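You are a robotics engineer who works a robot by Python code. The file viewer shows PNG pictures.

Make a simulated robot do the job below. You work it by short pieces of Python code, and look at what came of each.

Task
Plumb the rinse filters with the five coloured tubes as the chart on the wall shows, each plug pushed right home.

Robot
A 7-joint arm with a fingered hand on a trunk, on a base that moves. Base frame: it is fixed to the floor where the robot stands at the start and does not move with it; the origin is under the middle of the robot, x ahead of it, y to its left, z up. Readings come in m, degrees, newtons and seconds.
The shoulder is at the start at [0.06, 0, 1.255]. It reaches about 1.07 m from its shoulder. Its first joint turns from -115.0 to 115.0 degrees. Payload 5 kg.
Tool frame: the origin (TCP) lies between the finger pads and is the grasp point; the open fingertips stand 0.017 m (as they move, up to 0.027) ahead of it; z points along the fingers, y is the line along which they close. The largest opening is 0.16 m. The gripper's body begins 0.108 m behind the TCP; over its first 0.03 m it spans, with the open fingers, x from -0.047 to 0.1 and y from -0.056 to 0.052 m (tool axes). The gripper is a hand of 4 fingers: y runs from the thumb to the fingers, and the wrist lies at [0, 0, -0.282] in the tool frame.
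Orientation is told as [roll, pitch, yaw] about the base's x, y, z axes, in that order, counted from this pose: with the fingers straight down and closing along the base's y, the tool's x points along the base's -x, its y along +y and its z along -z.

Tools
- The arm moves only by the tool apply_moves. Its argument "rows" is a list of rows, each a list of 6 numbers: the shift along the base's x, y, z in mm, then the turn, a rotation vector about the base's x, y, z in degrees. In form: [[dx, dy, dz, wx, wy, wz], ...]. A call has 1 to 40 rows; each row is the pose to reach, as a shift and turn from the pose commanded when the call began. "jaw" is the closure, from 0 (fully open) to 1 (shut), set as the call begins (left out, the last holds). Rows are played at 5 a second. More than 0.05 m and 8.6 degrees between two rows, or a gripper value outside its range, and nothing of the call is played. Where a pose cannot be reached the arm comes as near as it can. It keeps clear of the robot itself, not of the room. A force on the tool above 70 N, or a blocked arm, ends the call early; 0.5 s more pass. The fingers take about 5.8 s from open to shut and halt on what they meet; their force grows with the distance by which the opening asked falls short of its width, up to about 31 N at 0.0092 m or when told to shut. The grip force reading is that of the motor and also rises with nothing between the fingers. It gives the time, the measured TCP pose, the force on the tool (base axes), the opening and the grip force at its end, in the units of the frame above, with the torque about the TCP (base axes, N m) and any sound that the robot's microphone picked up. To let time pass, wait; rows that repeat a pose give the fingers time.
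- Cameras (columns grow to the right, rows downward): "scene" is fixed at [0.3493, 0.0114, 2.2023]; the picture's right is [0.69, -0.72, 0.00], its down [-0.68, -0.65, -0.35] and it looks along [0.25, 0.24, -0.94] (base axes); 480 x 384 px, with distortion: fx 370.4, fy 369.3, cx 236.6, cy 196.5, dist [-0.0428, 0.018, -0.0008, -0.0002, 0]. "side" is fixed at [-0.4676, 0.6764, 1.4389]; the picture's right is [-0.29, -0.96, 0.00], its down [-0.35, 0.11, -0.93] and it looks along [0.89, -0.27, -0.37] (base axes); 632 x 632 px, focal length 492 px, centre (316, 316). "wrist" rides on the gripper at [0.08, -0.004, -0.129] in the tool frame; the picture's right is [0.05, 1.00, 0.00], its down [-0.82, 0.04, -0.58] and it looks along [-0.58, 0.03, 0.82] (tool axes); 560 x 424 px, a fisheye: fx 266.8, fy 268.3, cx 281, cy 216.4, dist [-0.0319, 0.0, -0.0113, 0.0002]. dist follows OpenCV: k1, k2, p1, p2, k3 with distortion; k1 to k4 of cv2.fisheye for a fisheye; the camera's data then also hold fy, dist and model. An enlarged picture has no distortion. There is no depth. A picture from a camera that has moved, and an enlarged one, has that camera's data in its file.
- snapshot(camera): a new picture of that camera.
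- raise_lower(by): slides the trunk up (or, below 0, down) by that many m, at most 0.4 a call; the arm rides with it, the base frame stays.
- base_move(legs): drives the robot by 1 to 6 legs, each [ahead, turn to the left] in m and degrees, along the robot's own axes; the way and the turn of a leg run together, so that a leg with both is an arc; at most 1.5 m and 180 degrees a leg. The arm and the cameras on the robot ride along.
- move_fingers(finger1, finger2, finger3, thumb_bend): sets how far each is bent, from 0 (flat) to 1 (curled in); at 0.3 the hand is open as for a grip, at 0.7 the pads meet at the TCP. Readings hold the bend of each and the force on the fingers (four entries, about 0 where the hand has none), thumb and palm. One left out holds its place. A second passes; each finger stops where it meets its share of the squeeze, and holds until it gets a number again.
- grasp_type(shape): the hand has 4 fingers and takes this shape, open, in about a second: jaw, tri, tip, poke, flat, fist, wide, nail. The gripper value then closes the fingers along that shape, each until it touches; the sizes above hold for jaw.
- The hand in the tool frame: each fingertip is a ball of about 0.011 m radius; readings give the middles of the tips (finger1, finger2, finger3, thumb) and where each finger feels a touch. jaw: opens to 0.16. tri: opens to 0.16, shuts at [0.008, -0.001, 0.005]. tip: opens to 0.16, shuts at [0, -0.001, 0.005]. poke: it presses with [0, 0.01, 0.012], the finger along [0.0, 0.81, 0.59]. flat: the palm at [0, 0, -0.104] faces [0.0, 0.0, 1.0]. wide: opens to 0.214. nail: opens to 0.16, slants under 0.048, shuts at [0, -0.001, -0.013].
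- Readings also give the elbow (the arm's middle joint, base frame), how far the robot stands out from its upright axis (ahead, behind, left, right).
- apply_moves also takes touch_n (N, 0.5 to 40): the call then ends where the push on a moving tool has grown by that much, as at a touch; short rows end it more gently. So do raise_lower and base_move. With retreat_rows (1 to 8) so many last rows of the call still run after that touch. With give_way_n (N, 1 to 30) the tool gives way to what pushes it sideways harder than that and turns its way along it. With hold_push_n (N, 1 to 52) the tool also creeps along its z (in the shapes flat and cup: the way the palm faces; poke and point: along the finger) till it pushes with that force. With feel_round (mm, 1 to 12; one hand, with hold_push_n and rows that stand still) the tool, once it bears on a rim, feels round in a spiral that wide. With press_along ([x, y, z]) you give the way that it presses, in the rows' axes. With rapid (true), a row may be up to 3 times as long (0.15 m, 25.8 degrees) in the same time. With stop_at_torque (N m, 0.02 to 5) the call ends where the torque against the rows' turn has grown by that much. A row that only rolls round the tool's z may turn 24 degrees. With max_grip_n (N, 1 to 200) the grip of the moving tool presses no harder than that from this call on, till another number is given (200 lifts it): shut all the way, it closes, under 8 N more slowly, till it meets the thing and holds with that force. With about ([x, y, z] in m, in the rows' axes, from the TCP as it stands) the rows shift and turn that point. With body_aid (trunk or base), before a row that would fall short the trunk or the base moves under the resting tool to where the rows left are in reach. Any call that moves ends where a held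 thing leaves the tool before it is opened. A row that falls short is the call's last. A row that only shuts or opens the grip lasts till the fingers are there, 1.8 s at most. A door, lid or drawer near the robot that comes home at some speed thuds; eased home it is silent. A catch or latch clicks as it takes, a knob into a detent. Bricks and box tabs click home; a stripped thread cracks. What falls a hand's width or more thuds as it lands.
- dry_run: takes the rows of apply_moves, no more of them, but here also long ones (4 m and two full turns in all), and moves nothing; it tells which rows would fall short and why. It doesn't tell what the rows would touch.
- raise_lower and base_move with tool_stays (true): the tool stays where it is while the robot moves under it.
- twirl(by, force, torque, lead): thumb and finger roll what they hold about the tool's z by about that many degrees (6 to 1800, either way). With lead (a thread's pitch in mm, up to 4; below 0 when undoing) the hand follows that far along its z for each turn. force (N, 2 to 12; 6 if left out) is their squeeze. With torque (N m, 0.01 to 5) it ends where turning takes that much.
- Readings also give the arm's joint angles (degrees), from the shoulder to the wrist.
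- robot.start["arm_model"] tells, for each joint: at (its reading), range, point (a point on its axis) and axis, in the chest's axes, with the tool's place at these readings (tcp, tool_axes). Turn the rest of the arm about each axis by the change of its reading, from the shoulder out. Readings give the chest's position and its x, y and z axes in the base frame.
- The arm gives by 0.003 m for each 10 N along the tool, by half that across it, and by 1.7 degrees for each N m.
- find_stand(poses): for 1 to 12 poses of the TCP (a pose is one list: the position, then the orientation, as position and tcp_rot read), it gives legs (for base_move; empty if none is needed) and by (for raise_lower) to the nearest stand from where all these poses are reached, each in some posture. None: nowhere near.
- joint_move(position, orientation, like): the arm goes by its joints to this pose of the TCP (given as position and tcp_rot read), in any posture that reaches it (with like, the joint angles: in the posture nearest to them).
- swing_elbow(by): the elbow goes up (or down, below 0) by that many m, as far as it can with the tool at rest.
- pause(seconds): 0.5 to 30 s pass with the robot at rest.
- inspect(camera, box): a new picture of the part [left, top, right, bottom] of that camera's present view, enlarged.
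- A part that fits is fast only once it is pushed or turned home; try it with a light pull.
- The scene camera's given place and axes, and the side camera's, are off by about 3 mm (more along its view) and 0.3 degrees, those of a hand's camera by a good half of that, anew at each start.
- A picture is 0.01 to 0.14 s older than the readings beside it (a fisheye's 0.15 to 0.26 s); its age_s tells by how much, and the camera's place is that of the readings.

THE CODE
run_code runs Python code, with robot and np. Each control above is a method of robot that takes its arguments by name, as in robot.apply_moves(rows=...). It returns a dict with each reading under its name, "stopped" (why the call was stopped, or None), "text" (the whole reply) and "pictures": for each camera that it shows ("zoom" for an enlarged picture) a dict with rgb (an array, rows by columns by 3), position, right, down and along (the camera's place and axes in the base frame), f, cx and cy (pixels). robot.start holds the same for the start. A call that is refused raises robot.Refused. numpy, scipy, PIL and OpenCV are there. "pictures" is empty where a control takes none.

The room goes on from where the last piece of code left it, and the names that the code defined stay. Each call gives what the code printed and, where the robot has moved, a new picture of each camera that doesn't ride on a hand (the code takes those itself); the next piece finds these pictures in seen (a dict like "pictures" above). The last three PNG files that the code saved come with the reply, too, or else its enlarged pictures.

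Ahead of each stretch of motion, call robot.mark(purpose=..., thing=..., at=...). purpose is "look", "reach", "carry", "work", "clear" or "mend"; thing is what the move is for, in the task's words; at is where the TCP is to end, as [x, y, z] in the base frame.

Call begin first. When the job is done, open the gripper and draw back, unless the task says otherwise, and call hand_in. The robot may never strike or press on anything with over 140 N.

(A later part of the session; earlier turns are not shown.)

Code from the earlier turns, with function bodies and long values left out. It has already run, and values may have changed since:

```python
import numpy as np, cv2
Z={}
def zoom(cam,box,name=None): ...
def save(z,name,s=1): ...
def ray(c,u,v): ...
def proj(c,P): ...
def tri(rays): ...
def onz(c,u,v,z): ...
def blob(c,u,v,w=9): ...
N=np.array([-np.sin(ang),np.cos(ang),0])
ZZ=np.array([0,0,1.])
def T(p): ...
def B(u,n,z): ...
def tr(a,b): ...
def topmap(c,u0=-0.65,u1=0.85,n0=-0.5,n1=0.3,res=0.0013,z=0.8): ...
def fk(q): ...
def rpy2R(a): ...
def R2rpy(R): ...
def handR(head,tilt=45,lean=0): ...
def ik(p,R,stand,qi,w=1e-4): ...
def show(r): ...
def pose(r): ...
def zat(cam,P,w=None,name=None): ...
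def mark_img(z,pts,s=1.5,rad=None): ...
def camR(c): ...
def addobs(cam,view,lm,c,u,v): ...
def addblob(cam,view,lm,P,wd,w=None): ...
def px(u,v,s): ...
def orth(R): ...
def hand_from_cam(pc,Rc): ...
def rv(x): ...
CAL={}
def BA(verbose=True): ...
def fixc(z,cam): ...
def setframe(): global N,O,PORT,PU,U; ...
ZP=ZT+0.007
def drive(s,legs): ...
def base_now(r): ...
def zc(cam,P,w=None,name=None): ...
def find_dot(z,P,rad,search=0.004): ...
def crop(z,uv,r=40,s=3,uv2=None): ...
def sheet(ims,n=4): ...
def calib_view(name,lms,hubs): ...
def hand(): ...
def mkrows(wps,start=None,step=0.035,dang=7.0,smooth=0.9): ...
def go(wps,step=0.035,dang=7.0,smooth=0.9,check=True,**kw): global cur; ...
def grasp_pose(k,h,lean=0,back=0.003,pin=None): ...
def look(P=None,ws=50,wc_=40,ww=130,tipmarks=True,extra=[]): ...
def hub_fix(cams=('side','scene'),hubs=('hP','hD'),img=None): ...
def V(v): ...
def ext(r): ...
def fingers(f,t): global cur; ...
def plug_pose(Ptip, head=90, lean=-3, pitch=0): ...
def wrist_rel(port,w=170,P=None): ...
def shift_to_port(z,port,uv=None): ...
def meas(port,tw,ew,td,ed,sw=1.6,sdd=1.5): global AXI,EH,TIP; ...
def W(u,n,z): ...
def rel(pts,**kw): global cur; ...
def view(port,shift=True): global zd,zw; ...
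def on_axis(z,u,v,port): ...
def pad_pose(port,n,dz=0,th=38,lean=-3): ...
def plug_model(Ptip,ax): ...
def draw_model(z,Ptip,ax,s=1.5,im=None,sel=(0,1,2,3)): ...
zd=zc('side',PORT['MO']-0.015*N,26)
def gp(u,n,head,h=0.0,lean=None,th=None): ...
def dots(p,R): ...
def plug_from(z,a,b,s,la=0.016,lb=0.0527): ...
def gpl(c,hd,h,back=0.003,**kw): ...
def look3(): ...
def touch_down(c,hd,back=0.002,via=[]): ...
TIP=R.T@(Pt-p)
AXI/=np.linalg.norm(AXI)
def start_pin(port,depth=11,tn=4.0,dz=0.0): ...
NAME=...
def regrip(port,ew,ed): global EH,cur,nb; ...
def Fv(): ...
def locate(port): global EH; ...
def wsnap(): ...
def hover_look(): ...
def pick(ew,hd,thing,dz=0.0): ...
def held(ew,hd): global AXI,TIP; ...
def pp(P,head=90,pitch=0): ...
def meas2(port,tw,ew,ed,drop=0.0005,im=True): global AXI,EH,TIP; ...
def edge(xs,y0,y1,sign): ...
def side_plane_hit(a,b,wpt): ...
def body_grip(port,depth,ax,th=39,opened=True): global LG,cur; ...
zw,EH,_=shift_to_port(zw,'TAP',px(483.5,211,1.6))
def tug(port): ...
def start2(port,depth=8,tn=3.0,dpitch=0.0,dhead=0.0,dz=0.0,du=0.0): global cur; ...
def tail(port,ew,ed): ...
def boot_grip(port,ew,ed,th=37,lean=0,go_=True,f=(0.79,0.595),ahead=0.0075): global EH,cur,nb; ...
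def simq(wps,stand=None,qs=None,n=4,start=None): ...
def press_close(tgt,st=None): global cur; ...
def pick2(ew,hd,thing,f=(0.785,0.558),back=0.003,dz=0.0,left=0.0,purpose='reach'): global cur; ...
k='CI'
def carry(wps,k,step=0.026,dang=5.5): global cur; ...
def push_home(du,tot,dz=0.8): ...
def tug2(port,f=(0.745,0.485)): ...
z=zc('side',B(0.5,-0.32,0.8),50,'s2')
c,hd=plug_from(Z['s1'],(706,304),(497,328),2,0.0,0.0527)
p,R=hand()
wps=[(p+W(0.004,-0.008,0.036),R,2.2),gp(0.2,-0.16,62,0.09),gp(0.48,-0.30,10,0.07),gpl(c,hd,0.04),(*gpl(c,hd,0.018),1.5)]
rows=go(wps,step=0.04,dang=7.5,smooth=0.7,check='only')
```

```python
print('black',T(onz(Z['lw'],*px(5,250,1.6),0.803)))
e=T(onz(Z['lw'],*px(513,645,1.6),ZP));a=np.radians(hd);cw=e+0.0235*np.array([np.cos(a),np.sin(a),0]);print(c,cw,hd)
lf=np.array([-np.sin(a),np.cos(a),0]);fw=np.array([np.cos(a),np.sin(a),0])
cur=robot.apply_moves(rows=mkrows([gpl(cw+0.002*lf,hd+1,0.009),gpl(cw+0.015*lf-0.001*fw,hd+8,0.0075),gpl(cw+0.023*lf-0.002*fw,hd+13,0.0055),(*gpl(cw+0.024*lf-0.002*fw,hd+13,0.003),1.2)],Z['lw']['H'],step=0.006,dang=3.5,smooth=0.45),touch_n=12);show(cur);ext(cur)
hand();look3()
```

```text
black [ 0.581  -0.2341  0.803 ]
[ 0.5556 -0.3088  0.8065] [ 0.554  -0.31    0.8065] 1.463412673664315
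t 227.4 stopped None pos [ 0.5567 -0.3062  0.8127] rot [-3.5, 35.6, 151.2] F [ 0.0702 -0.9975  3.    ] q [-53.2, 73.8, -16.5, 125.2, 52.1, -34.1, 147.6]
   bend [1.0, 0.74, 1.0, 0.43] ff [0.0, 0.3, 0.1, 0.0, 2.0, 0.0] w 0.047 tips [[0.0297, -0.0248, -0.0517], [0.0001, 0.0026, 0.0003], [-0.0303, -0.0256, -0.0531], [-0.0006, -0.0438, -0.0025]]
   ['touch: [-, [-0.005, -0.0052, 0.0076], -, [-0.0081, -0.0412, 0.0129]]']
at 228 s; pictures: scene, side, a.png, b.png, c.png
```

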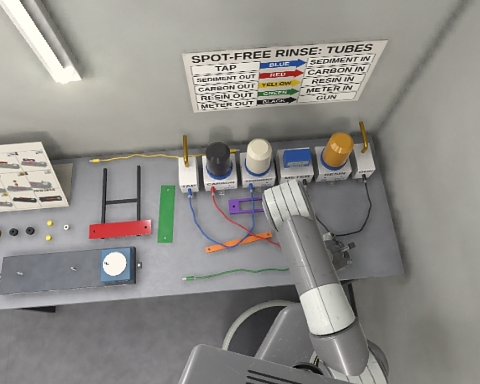

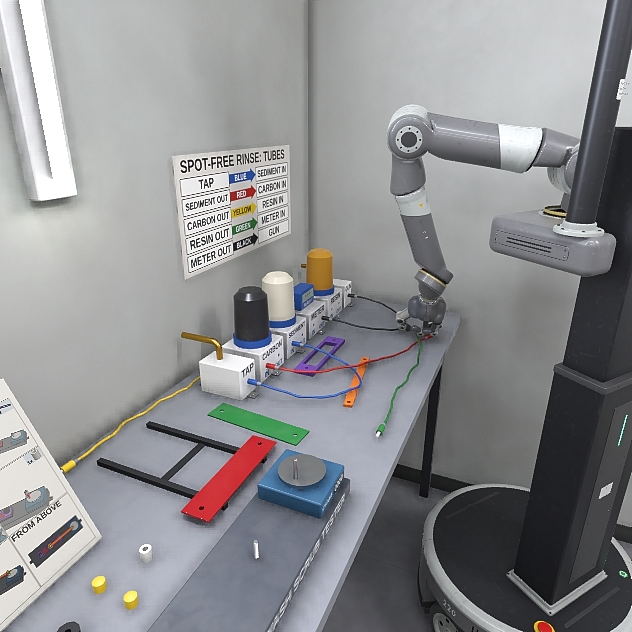

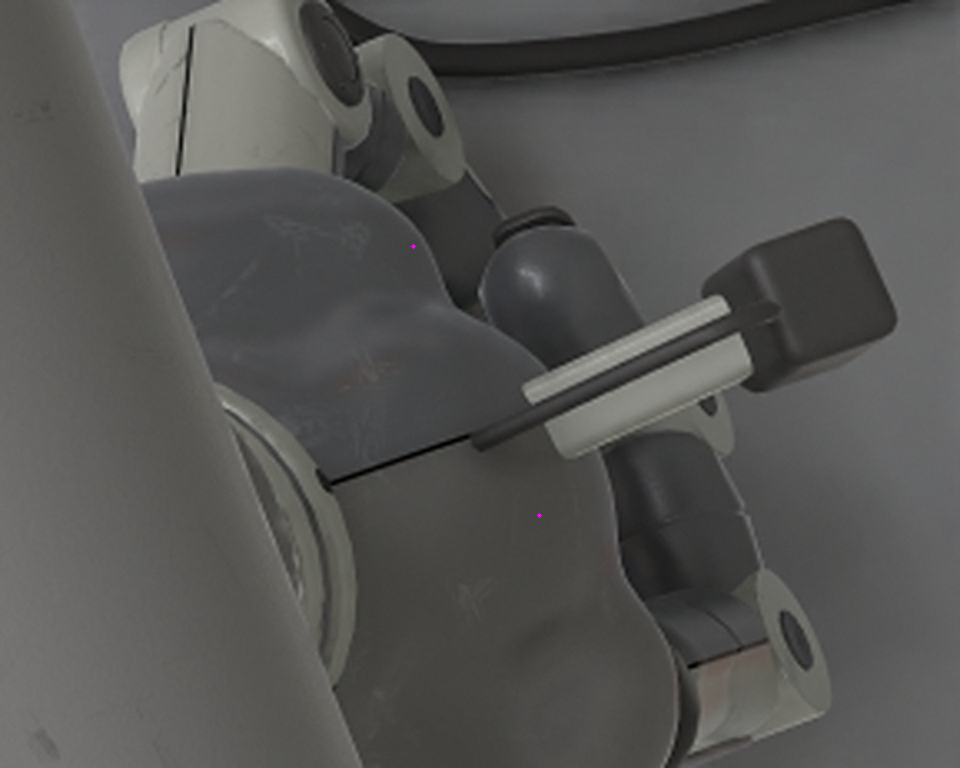

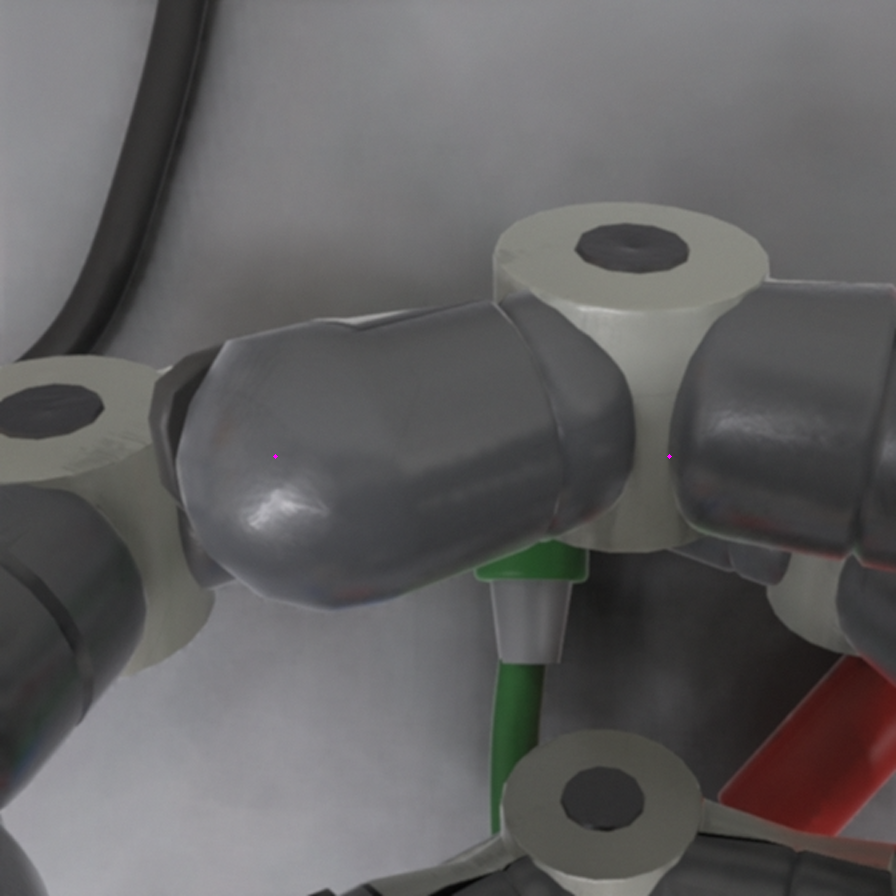

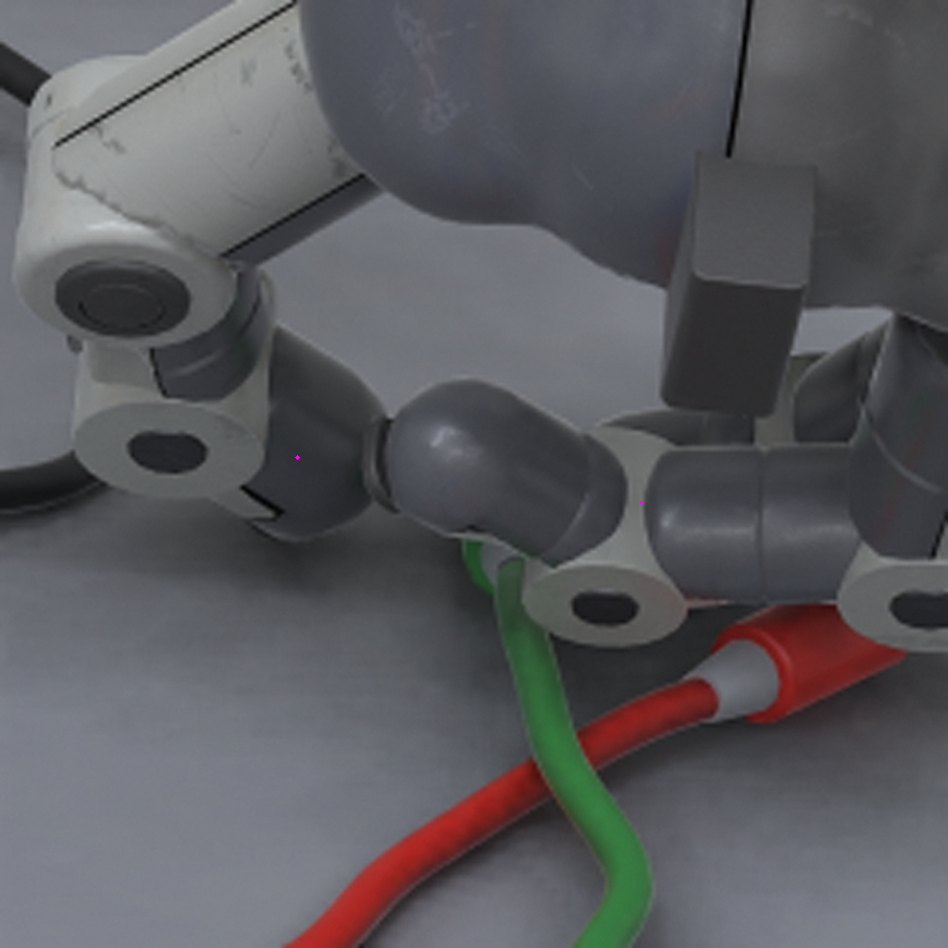

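```python
rel([(-2.2,-0.3,-0.8),(-2.8,-0.4,-3.2)])
ff=cur['finger forces'];print(Fv()[2]-ff[1]-ff[4])
if Fv()[2]-ff[1]-ff[4]<2.5: fingers(0.785,0.556)
hand();look3()
```

```text
t 228.4 stopped None pos [ 0.5561 -0.3077  0.8139] rot [-3.4, 36.0, 150.9] F [ 3.3645 -2.5101 14.4   ] q [-53.7, 74.0, -16.6, 125.1, 53.0, -34.0, 147.4]
   bend [1.0, 0.74, 1.0, 0.46] ff [0.0, 14.4, 0.0, 0.1, 0.0, 0.1] w 0.0443 tips [[0.0297, -0.0248, -0.0517], [0.0003, 0.0012, 0.0016], [-0.0303, -0.0256, -0.0531], [0.0002, -0.0415, -0.0039]]
   ['touch: [-, [-0.0059, -0.0039, 0.0117], -, -]']
0.0
t 229.9 stopped None pos [ 0.5541 -0.3065  0.8084] rot [-3.4, 35.7, 151.1] F [0.1465 1.0529 1.6   ] q [-53.5, 74.3, -16.4, 124.7, 52.8, -33.9, 147.4]
   bend [1.0, 0.76, 1.0, 0.45] ff [0.0, 6.3, 1.1, 0.0, 6.6, 0.0] w 0.0384 tips [[0.0297, -0.0248, -0.0517], [-0.0003, 0.0001, -0.0046], [-0.0303, -0.0256, -0.0531], [0.0005, -0.0295, -0.0088]]
   ['mean force: [1.56, -0.73, 5.92]', 'touch: [-, [-0.0017, -0.0082, -0.0033], [-0.0335, 0.0173, -0.0313], [-0.0011, -0.0208, 0.0006]]']
   gf 7.2
at 230 s; pictures: scene, side, a.png, b.png, c.png
```

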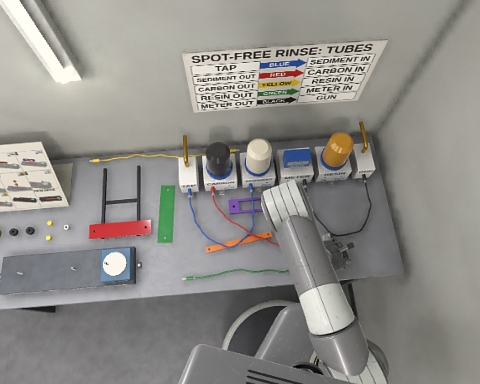

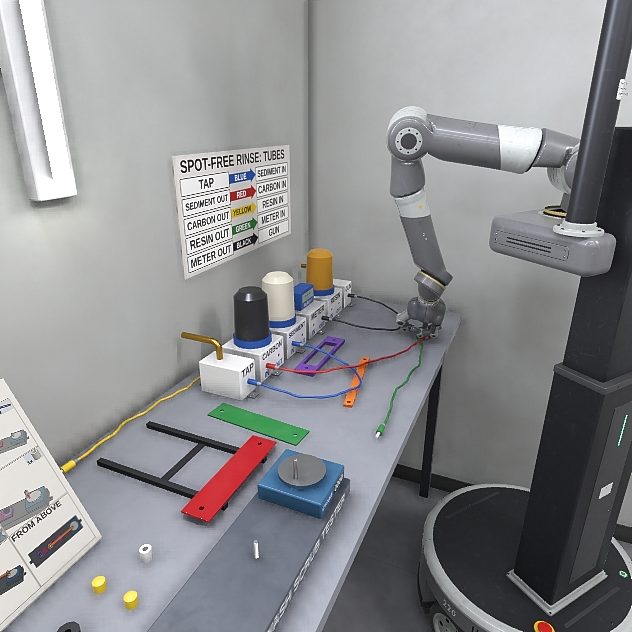

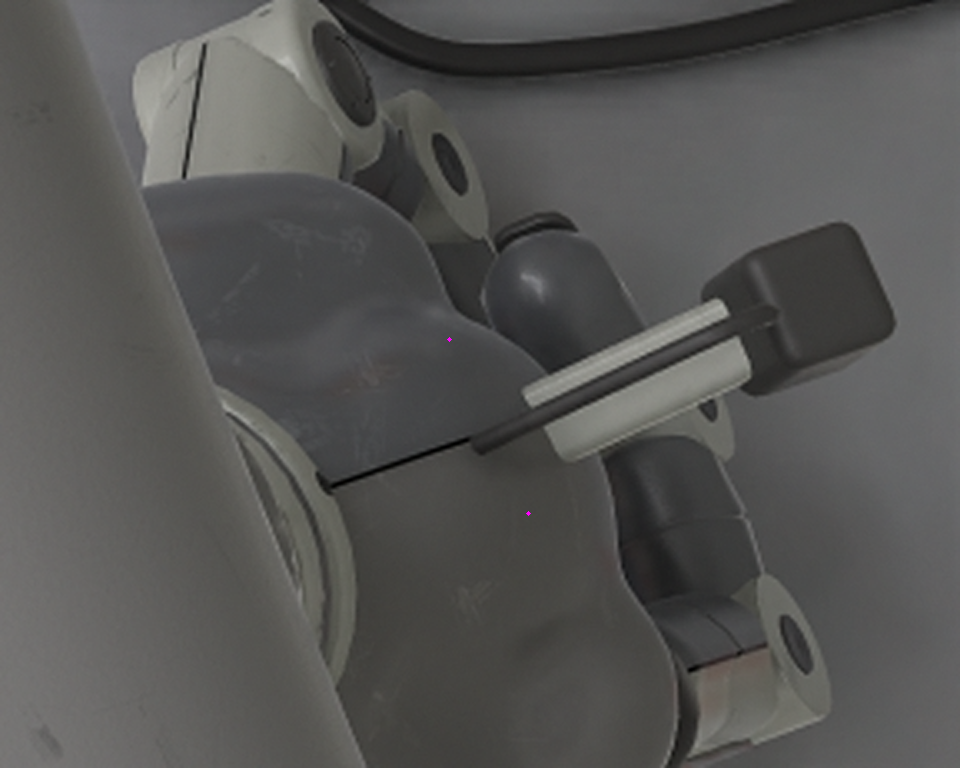

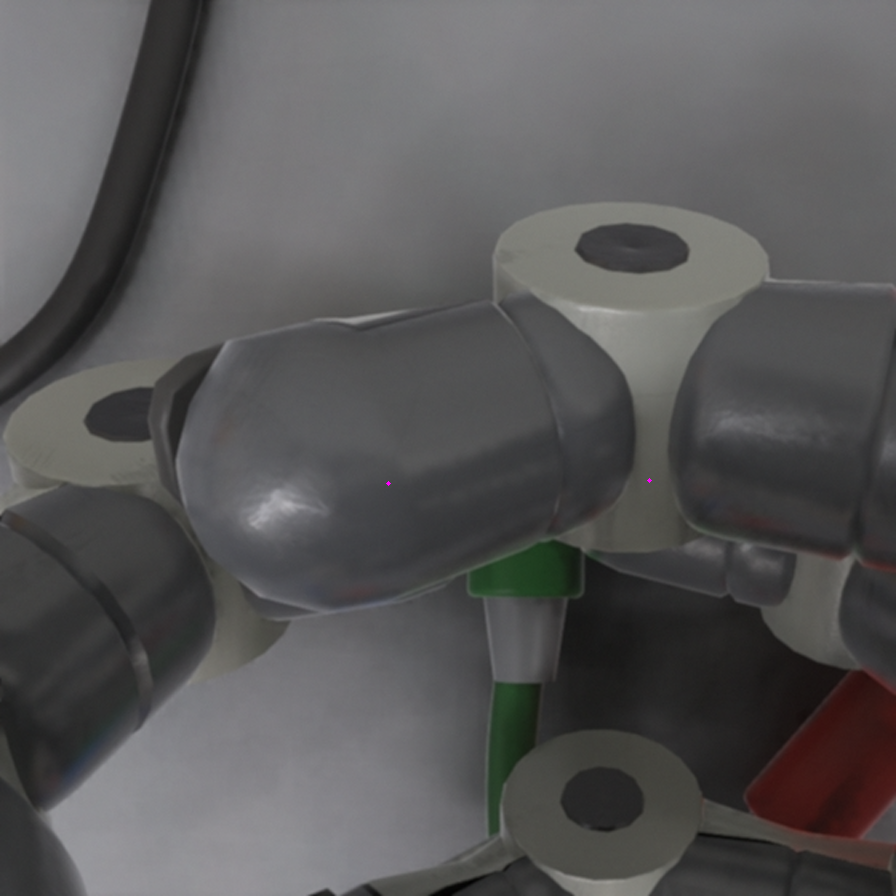

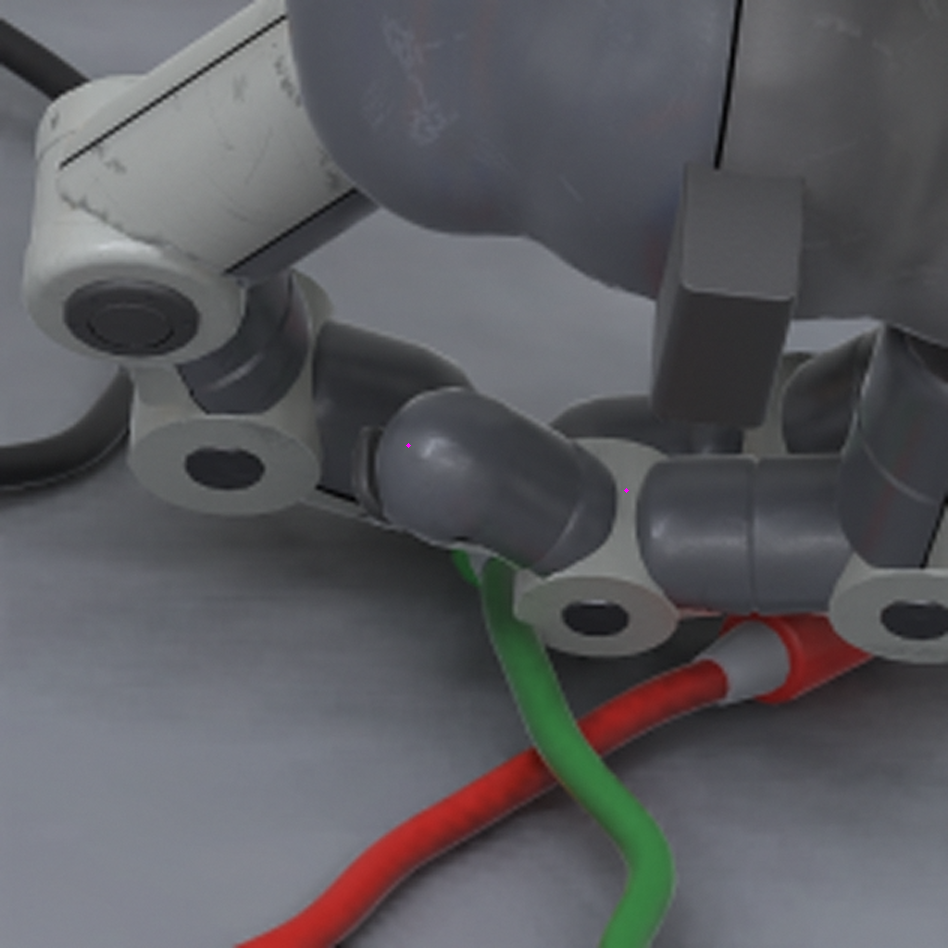

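```python
c,hd=plug_from(Z['lw'],(526,595),(522.5,680),1.6,0.0422,0.0527)
held((522,680),hd)
p,R=hand();k='RO'
wps=[(p+0.018*ZZ,R,3),pp(B(0.612,-0.25,0.84),28),pp(B(0.625,-0.16,0.85),50),pp(B(0.618,-0.075,0.846),76),pp(B(0.610,-0.035,0.841),88),(*pp(PORT[k]-0.012*N),1.5)]
robot.mark(purpose='carry',thing='green tube plug to RESIN OUT',at=wps[-1][0].tolist())
carry(wps,k)
```

```text
centre [ 0.5463 -0.294   0.8065] head 13.96103327334965 len err -0.0002280664811700646
TIP [ 0.0194 -0.014   0.0162] AXI [ 0.812  -0.0006  0.5836]
19 every row is in reach
fingertips at the last pose, as now bent (base frame): [[1.033, 0.096, 0.903], [1.05, 0.084, 0.848], [1.0, 0.06, 0.869], [1.027, 0.102, 0.852]]
t 234.6 stopped None pos [ 0.6243 -0.0387  0.8436] rot [-3.2, 35.5, -132.5] F [ 0.1006 -0.5744 -0.2   ] q [-21.8, 72.0, -17.5, 93.2, -45.0, -39.7, 144.7]
   bend [1.0, 0.78, 1.0, 0.52] ff [0.0, 3.5, 0.1, 0.0, 3.5, 0.0] w 0.0361 tips [[0.0297, -0.0248, -0.0517], [0.0007, -0.0028, -0.0091], [-0.0299, -0.0249, -0.0515], [-0.0003, -0.0318, -0.0125]]
   ['touch: [-, [-0.0041, -0.0102, 0.0011], -, [-0.0062, -0.0242, 0.0004]]']
shift [0.1171 1.8056 0.5552]
at 237 s; pictures: scene, side, a.png, b.png
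```

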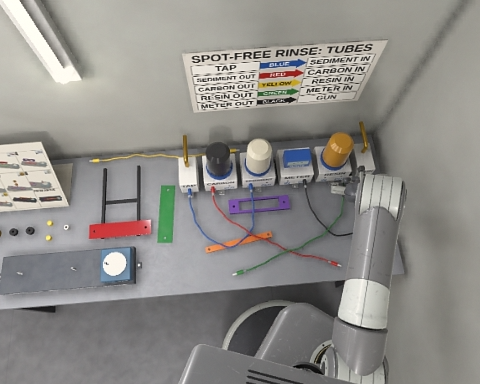

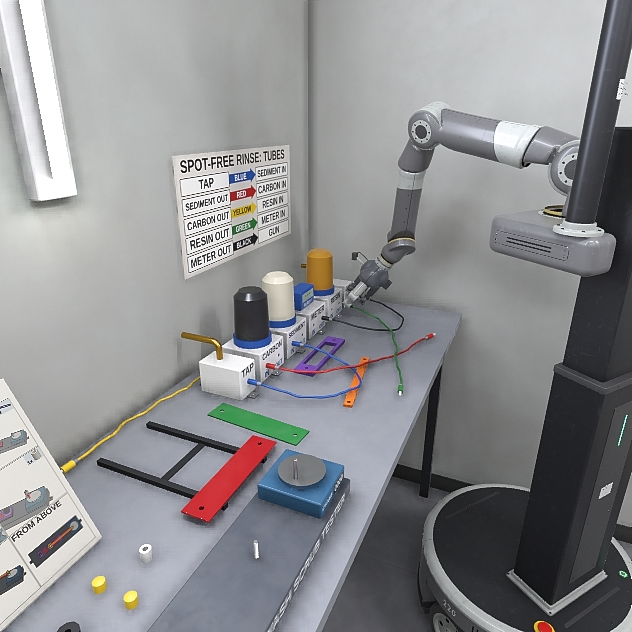

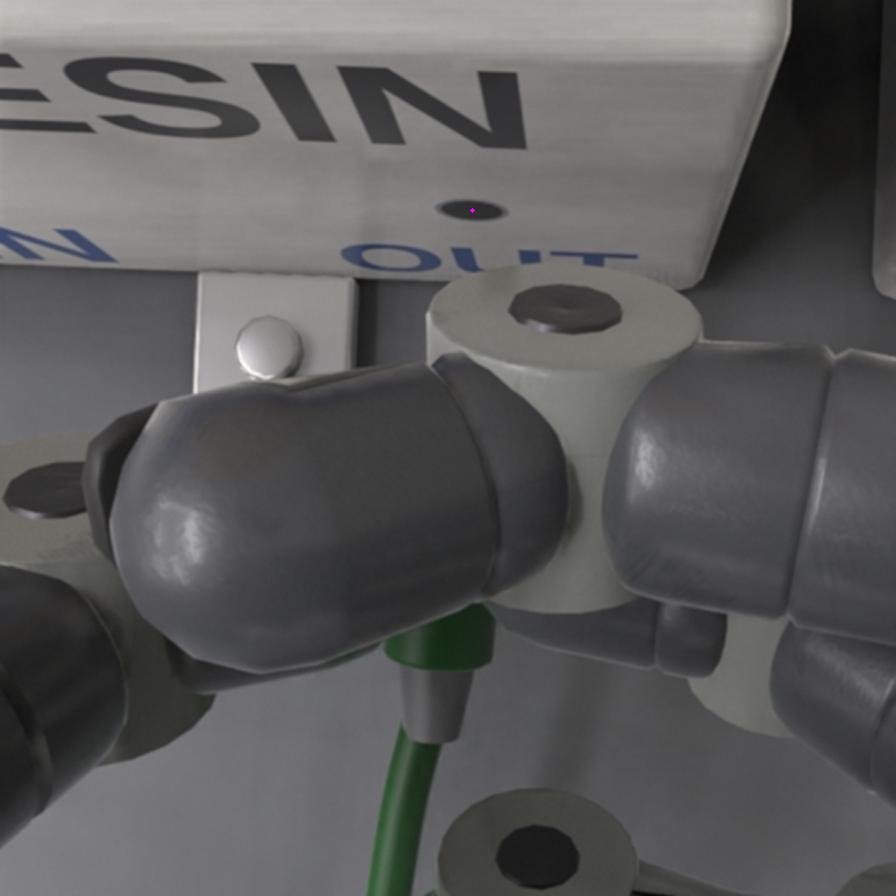

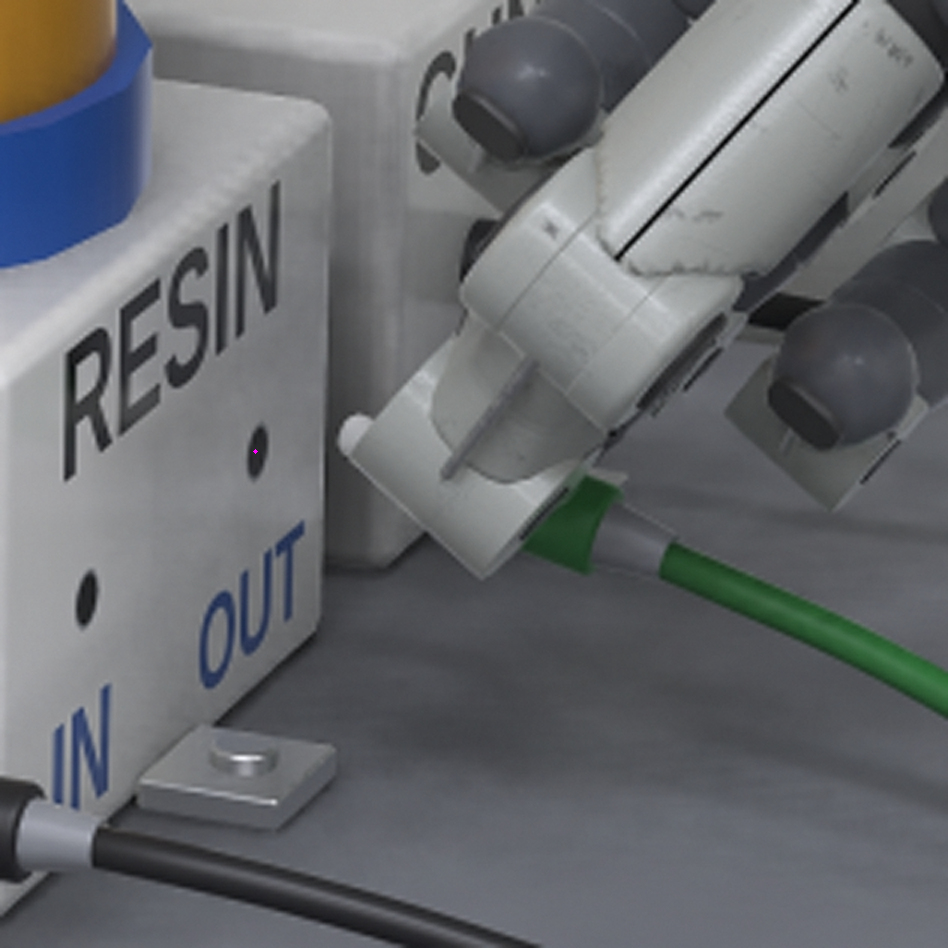

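```python
view(k)
z6=zc('wrist',zw['H'][0]+zw['H'][1]@np.array([-0.02,-0.017,-0.008]),70)
save(mark_img(z6,[],1.6),'c')
```

```text
shift [0.1255 1.8345 0.563 ]
at 243 s; pictures: a.png, b.png, c.png
```

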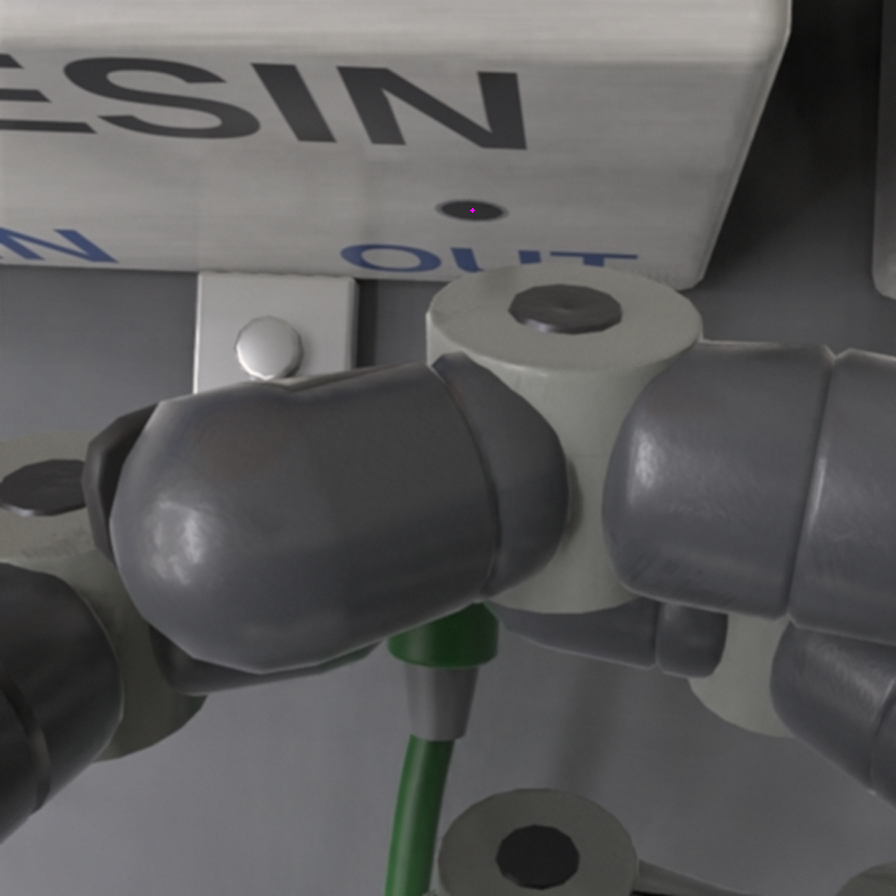

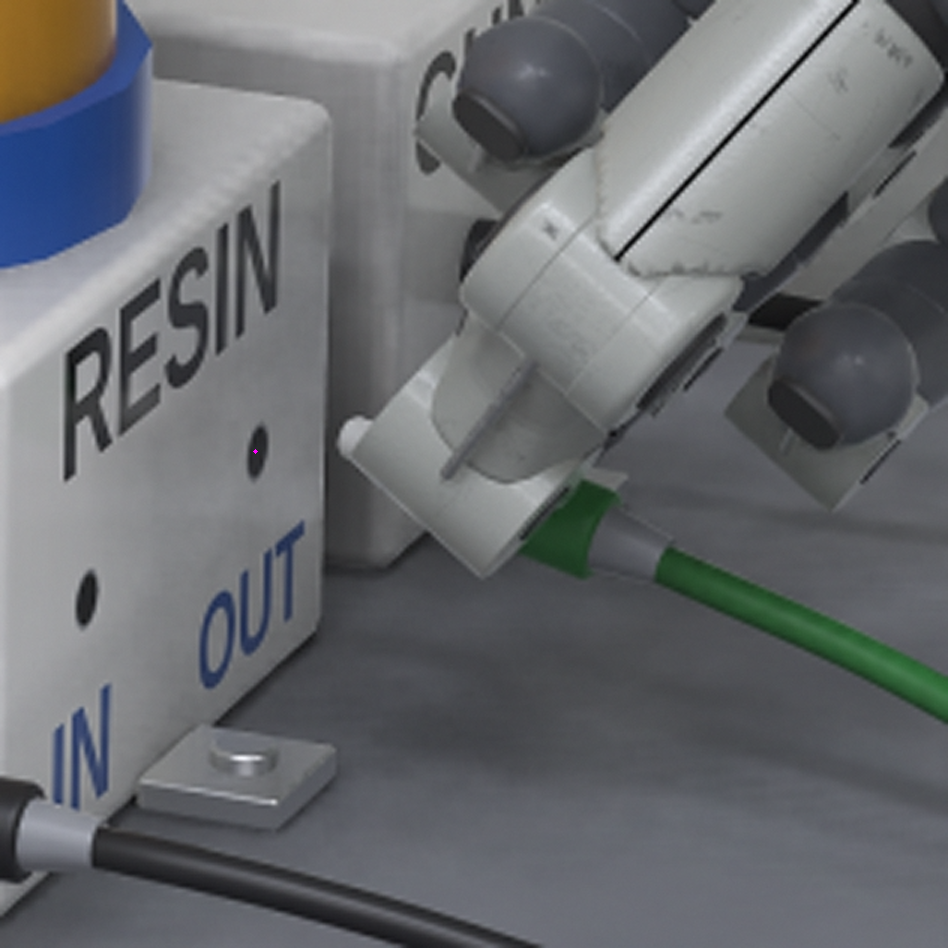

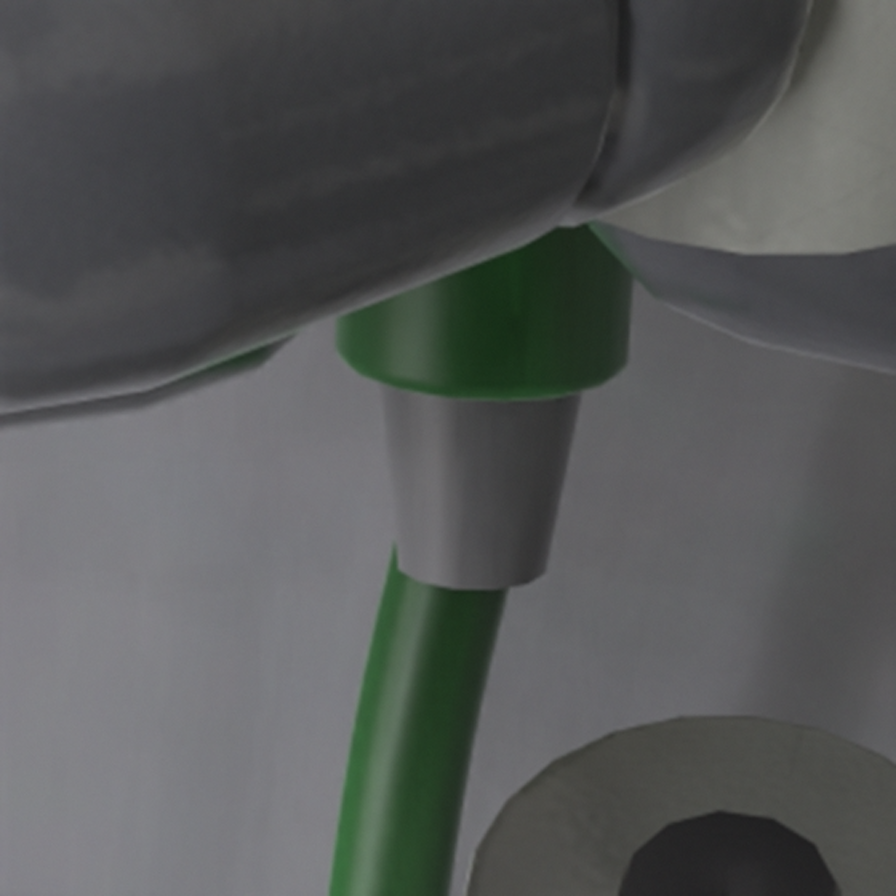

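```python
def meas3(port,wa,wb,ew,td,ed):
    global TIP,AXI,EH
    o,d1=ray(zw,*px(*wa,1.6));_,d2=ray(zw,*px(*wb,1.6));nn=np.cross(d1,d2)
    os_,ds=ray(zd,*px(*td,1.5));Pt=os_+ds*((o-os_)@nn)/(ds@nn)
    Pe,e2=tri([ray(zw,*px(*ew,1.6)),ray(zd,*px(*ed,1.5))])
    d=V(Pt-Pe);pit=np.degrees(np.arcsin(d[2]/np.linalg.norm(d)));hh=np.degrees(np.arctan2(d[1],d[0]))
    print('tip-port mm',V(Pt-PORT[port])*1e3,'len',np.linalg.norm(d),'head',hh,'pitch',pit,'res',e2[0])
    p,R=zw['H'];EH=zw['position']-(p+R@CAL['m'][0])
    TIP=R.T@(Pt-p-EH);AXI=R.T@(Pt-Pe);AXI/=np.linalg.norm(AXI);print('TIP',TIP,'AXI',AXI)
    return hh,pit,np.linalg.norm(d)
def start3(port,prof,tn=4.0,dpitch=0.0,dhead=0.0,dz=0.0,du=0.0):
    global cur
    p,R=zw['H'];t0=p+R@TIP;d=-V(t0+EH-PORT[port])*1e3;d[2]+=dz;d[0]+=du
    w=W(dpitch,0,dhead)
    pts=[(d[0]*0.6,(d[1]-3)*0.5,d[2]*0.6,0.6),(d[0],d[1]-3,d[2],1)]+[(d[0],d[1]+s,d[2]+l,1) for s,l in prof]
    rows=[]
    for a,b,c_,f in pts:
        Rn=rv(np.radians(w*f))@R;pn=t0+W(a,b,c_)/1e3-Rn@TIP
        rows.append(list(map(float,np.r_[(pn-p)*1e3,w*f])))
    print('end tcp',T(pn+EH))
    robot.mark(purpose='work',thing='tube plug into '+NAME[port],at=pn.tolist())
    cur=robot.apply_moves(rows=rows,touch_n=tn);show(cur);ext(cur)
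hh,pit,L=meas3(k,(450.5,520),(464.5,305),(436,730),(347,440),(662,566))
if abs(L-0.0515)<0.002 and 5<pit<20:
    lift=0.024*np.radians(pit-4)*1e3*0.85
    start3(k,[(-0.5,0),(1.5,0.15*lift),(3.5,0.55*lift),(5.3,0.9*lift),(6.5,lift)],tn=5,dpitch=-3,dhead=np.clip(90-hh,-3,3),dz=-0.2)
    view(k,shift=False)
```

```text
tip-port mm [ -0.0355 -14.3602   3.9344] len 0.05126912375322085 head 87.17550611367543 pitch 12.395579861286558 res 2.1334422719638244e-05
TIP [ 0.019  -0.015   0.0127] AXI [0.9174 0.0396 0.396 ]
end tcp [ 0.6249 -0.0157  0.8419]
t 245.3 stopped None pos [ 0.6251 -0.017   0.8426] rot [-3.4, 32.6, -129.7] F [-0.056  -1.7683  0.7   ] q [-20.9, 73.0, -16.6, 86.5, -60.7, -35.5, 155.5]
   bend [1.0, 0.78, 1.0, 0.5] ff [2.7, 2.8, 0.1, 0.1, 3.4, 0.1] w 0.037 tips [[0.0315, -0.0244, -0.0528], [0.0006, -0.0043, -0.0106], [-0.0303, -0.0247, -0.0533], [-0.0003, -0.0318, -0.0125]]
   ['touch: [[0.0353, -0.0037, -0.027], [-0.0064, -0.0114, 0.0], -, [-0.0063, -0.0249, 0.0012]]']
at 246 s; pictures: scene, side, a.png, b.png
```

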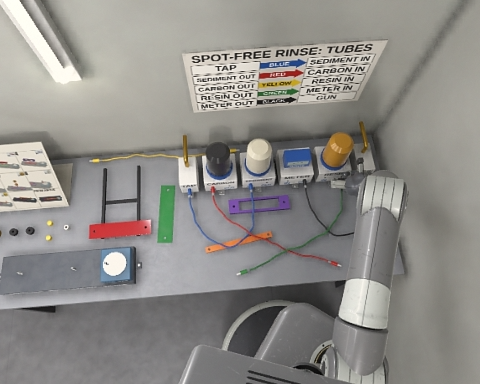

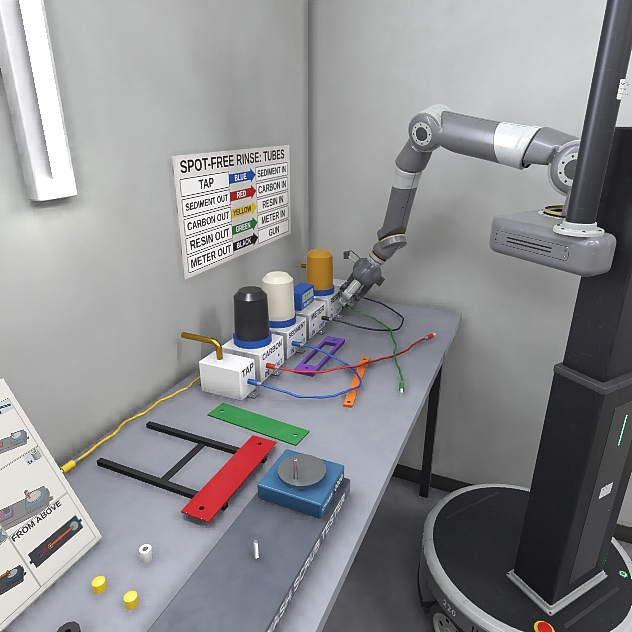

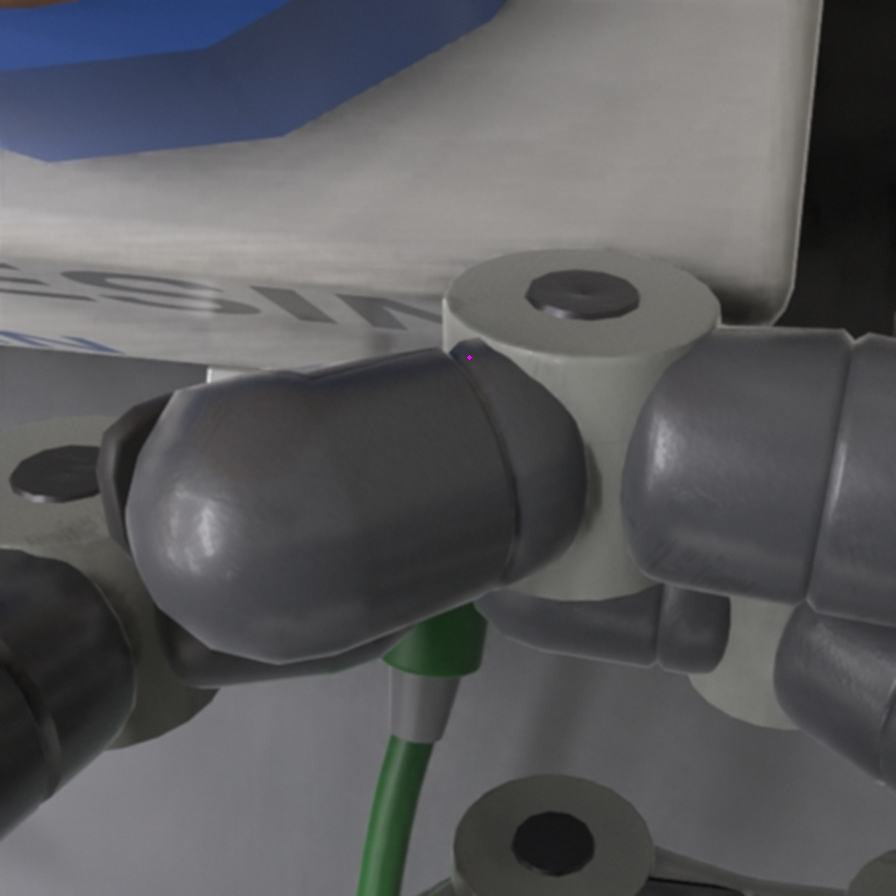

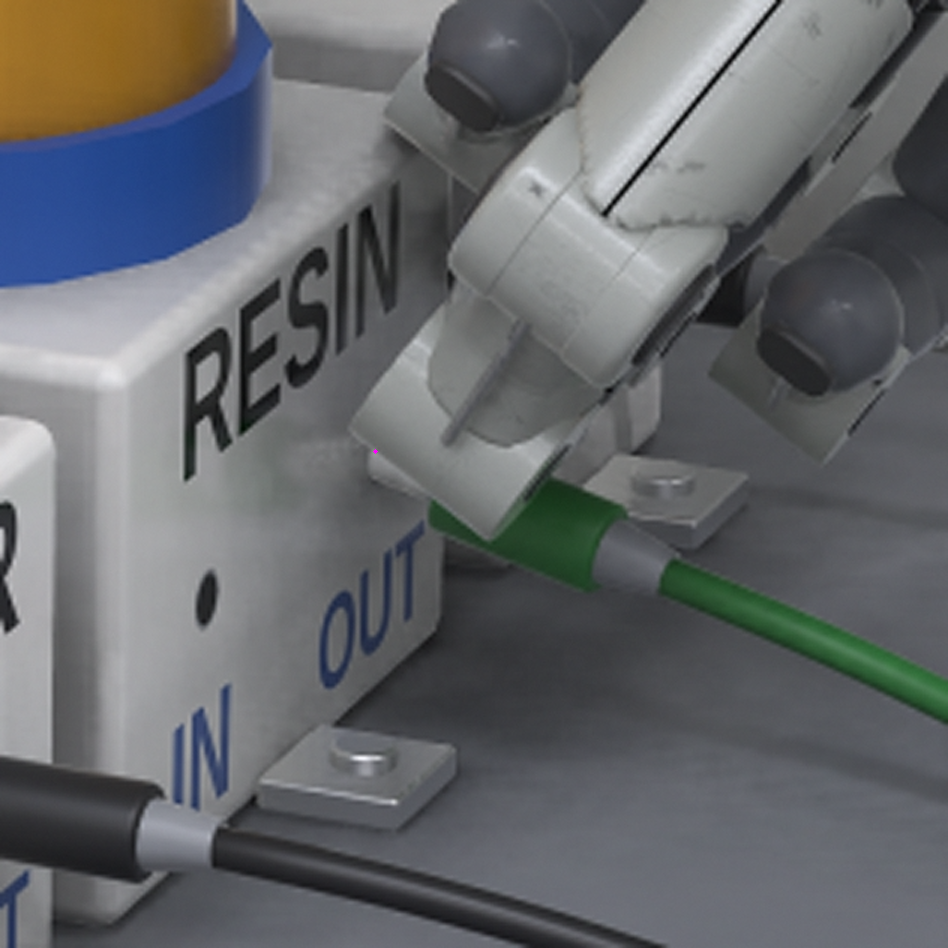

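```python
Pe=tail(k,(416,735),(668,576))
view(k,shift=False)
z=zc('side',PORT[k]-0.015*N,18);save(mark_img(z,[PORT[k]],1.5),'c')
```

```text
side only: depth 4.308380969534625 sag -12.365795981707063 pitch 15.02773353727224
tri [ -3.649  -47.0633 -10.9671] 0.0002777117599526044 in hand [-0.0348 -0.0221 -0.0048] was [-0.0287 -0.0171 -0.0079]
at 246 s; pictures: a.png, b.png, c.png
```

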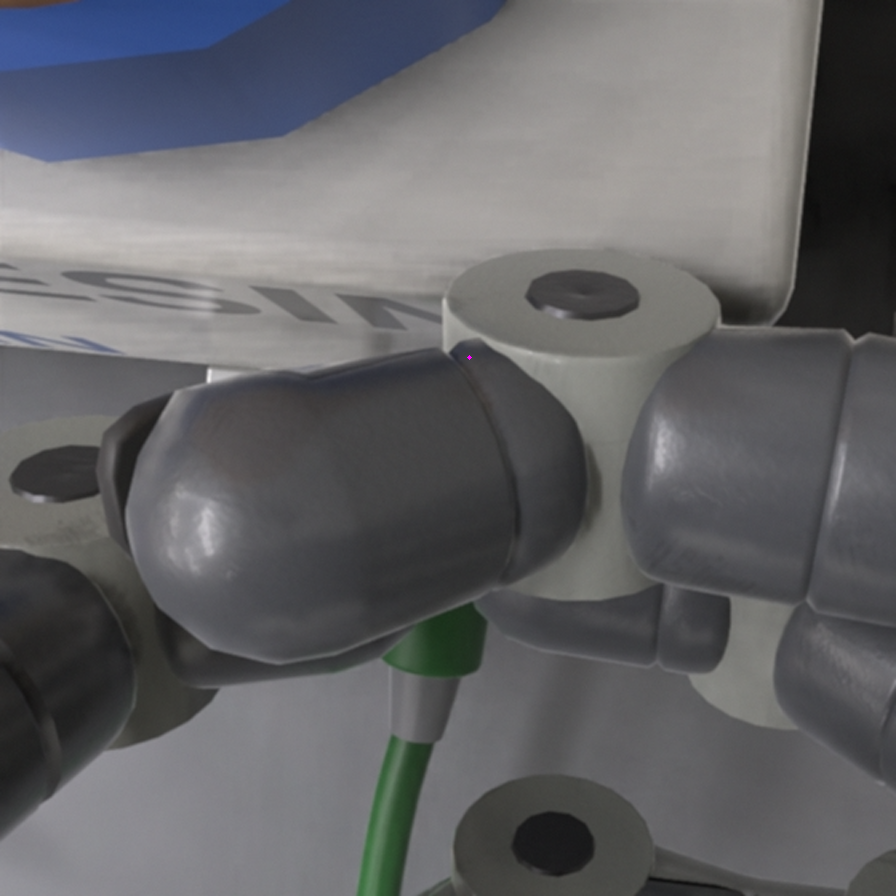

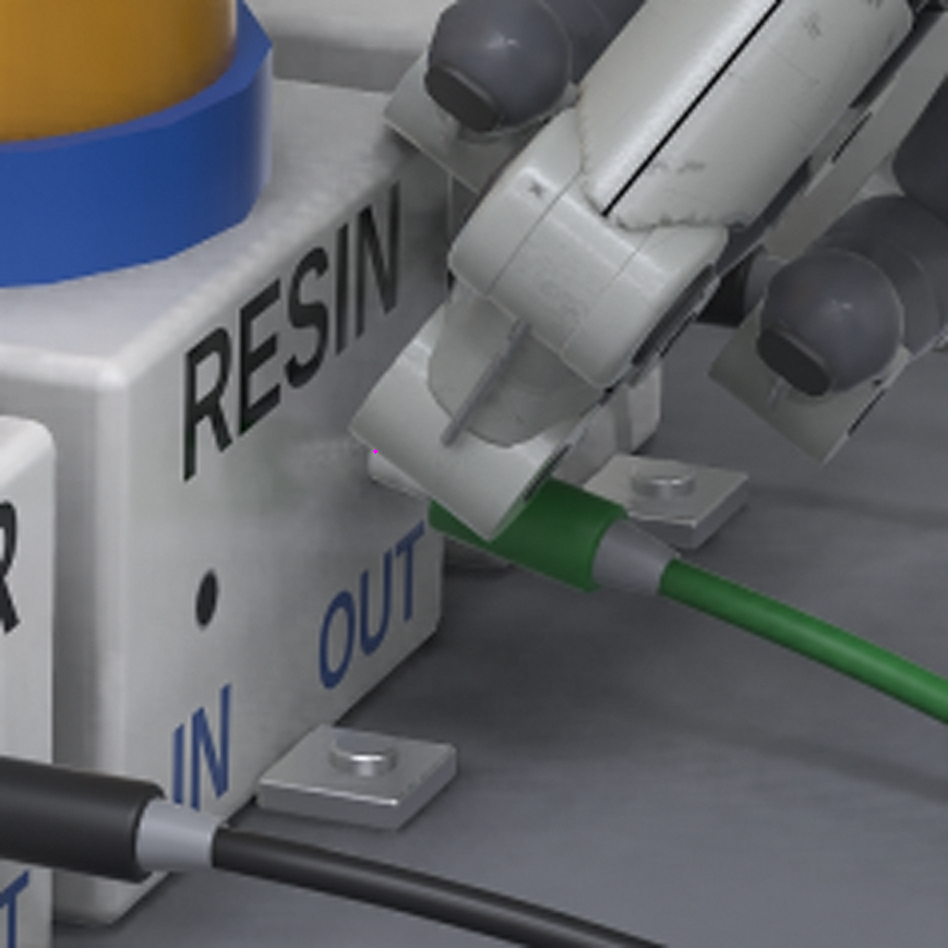

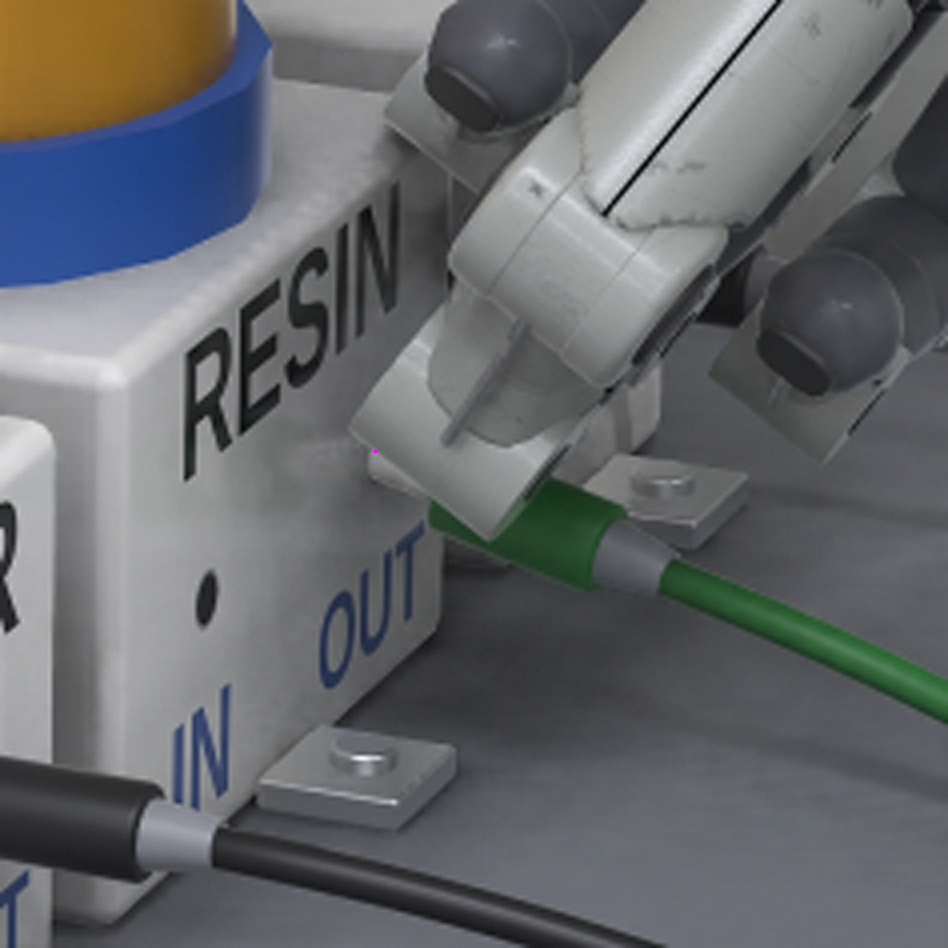

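```python
fingers(0.73,0.515)
hand();view(k,shift=False)
```

```text
t 247.1 stopped None pos [ 0.6248 -0.017   0.843 ] rot [-3.4, 32.8, -129.7] F [-0.1269 -2.7557  1.    ] q [-20.9, 72.9, -16.6, 86.6, -60.3, -35.6, 155.3]
   bend [1.0, 0.74, 1.0, 0.51] ff [3.1, 0.1, 0.1, 0.1, 0.1, 0.0] w 0.0434 tips [[0.0315, -0.0244, -0.0528], [-0.0001, 0.0025, 0.0011], [-0.0303, -0.0247, -0.0533], [0.0001, -0.0377, -0.0039]]
   ['mean force: [-1.87, -2.68, 0.99]', 'touch: [[0.036, -0.0041, -0.0264], -, -, -]']
   gf 1.5
at 247 s; pictures: scene, side, a.png, b.png
```

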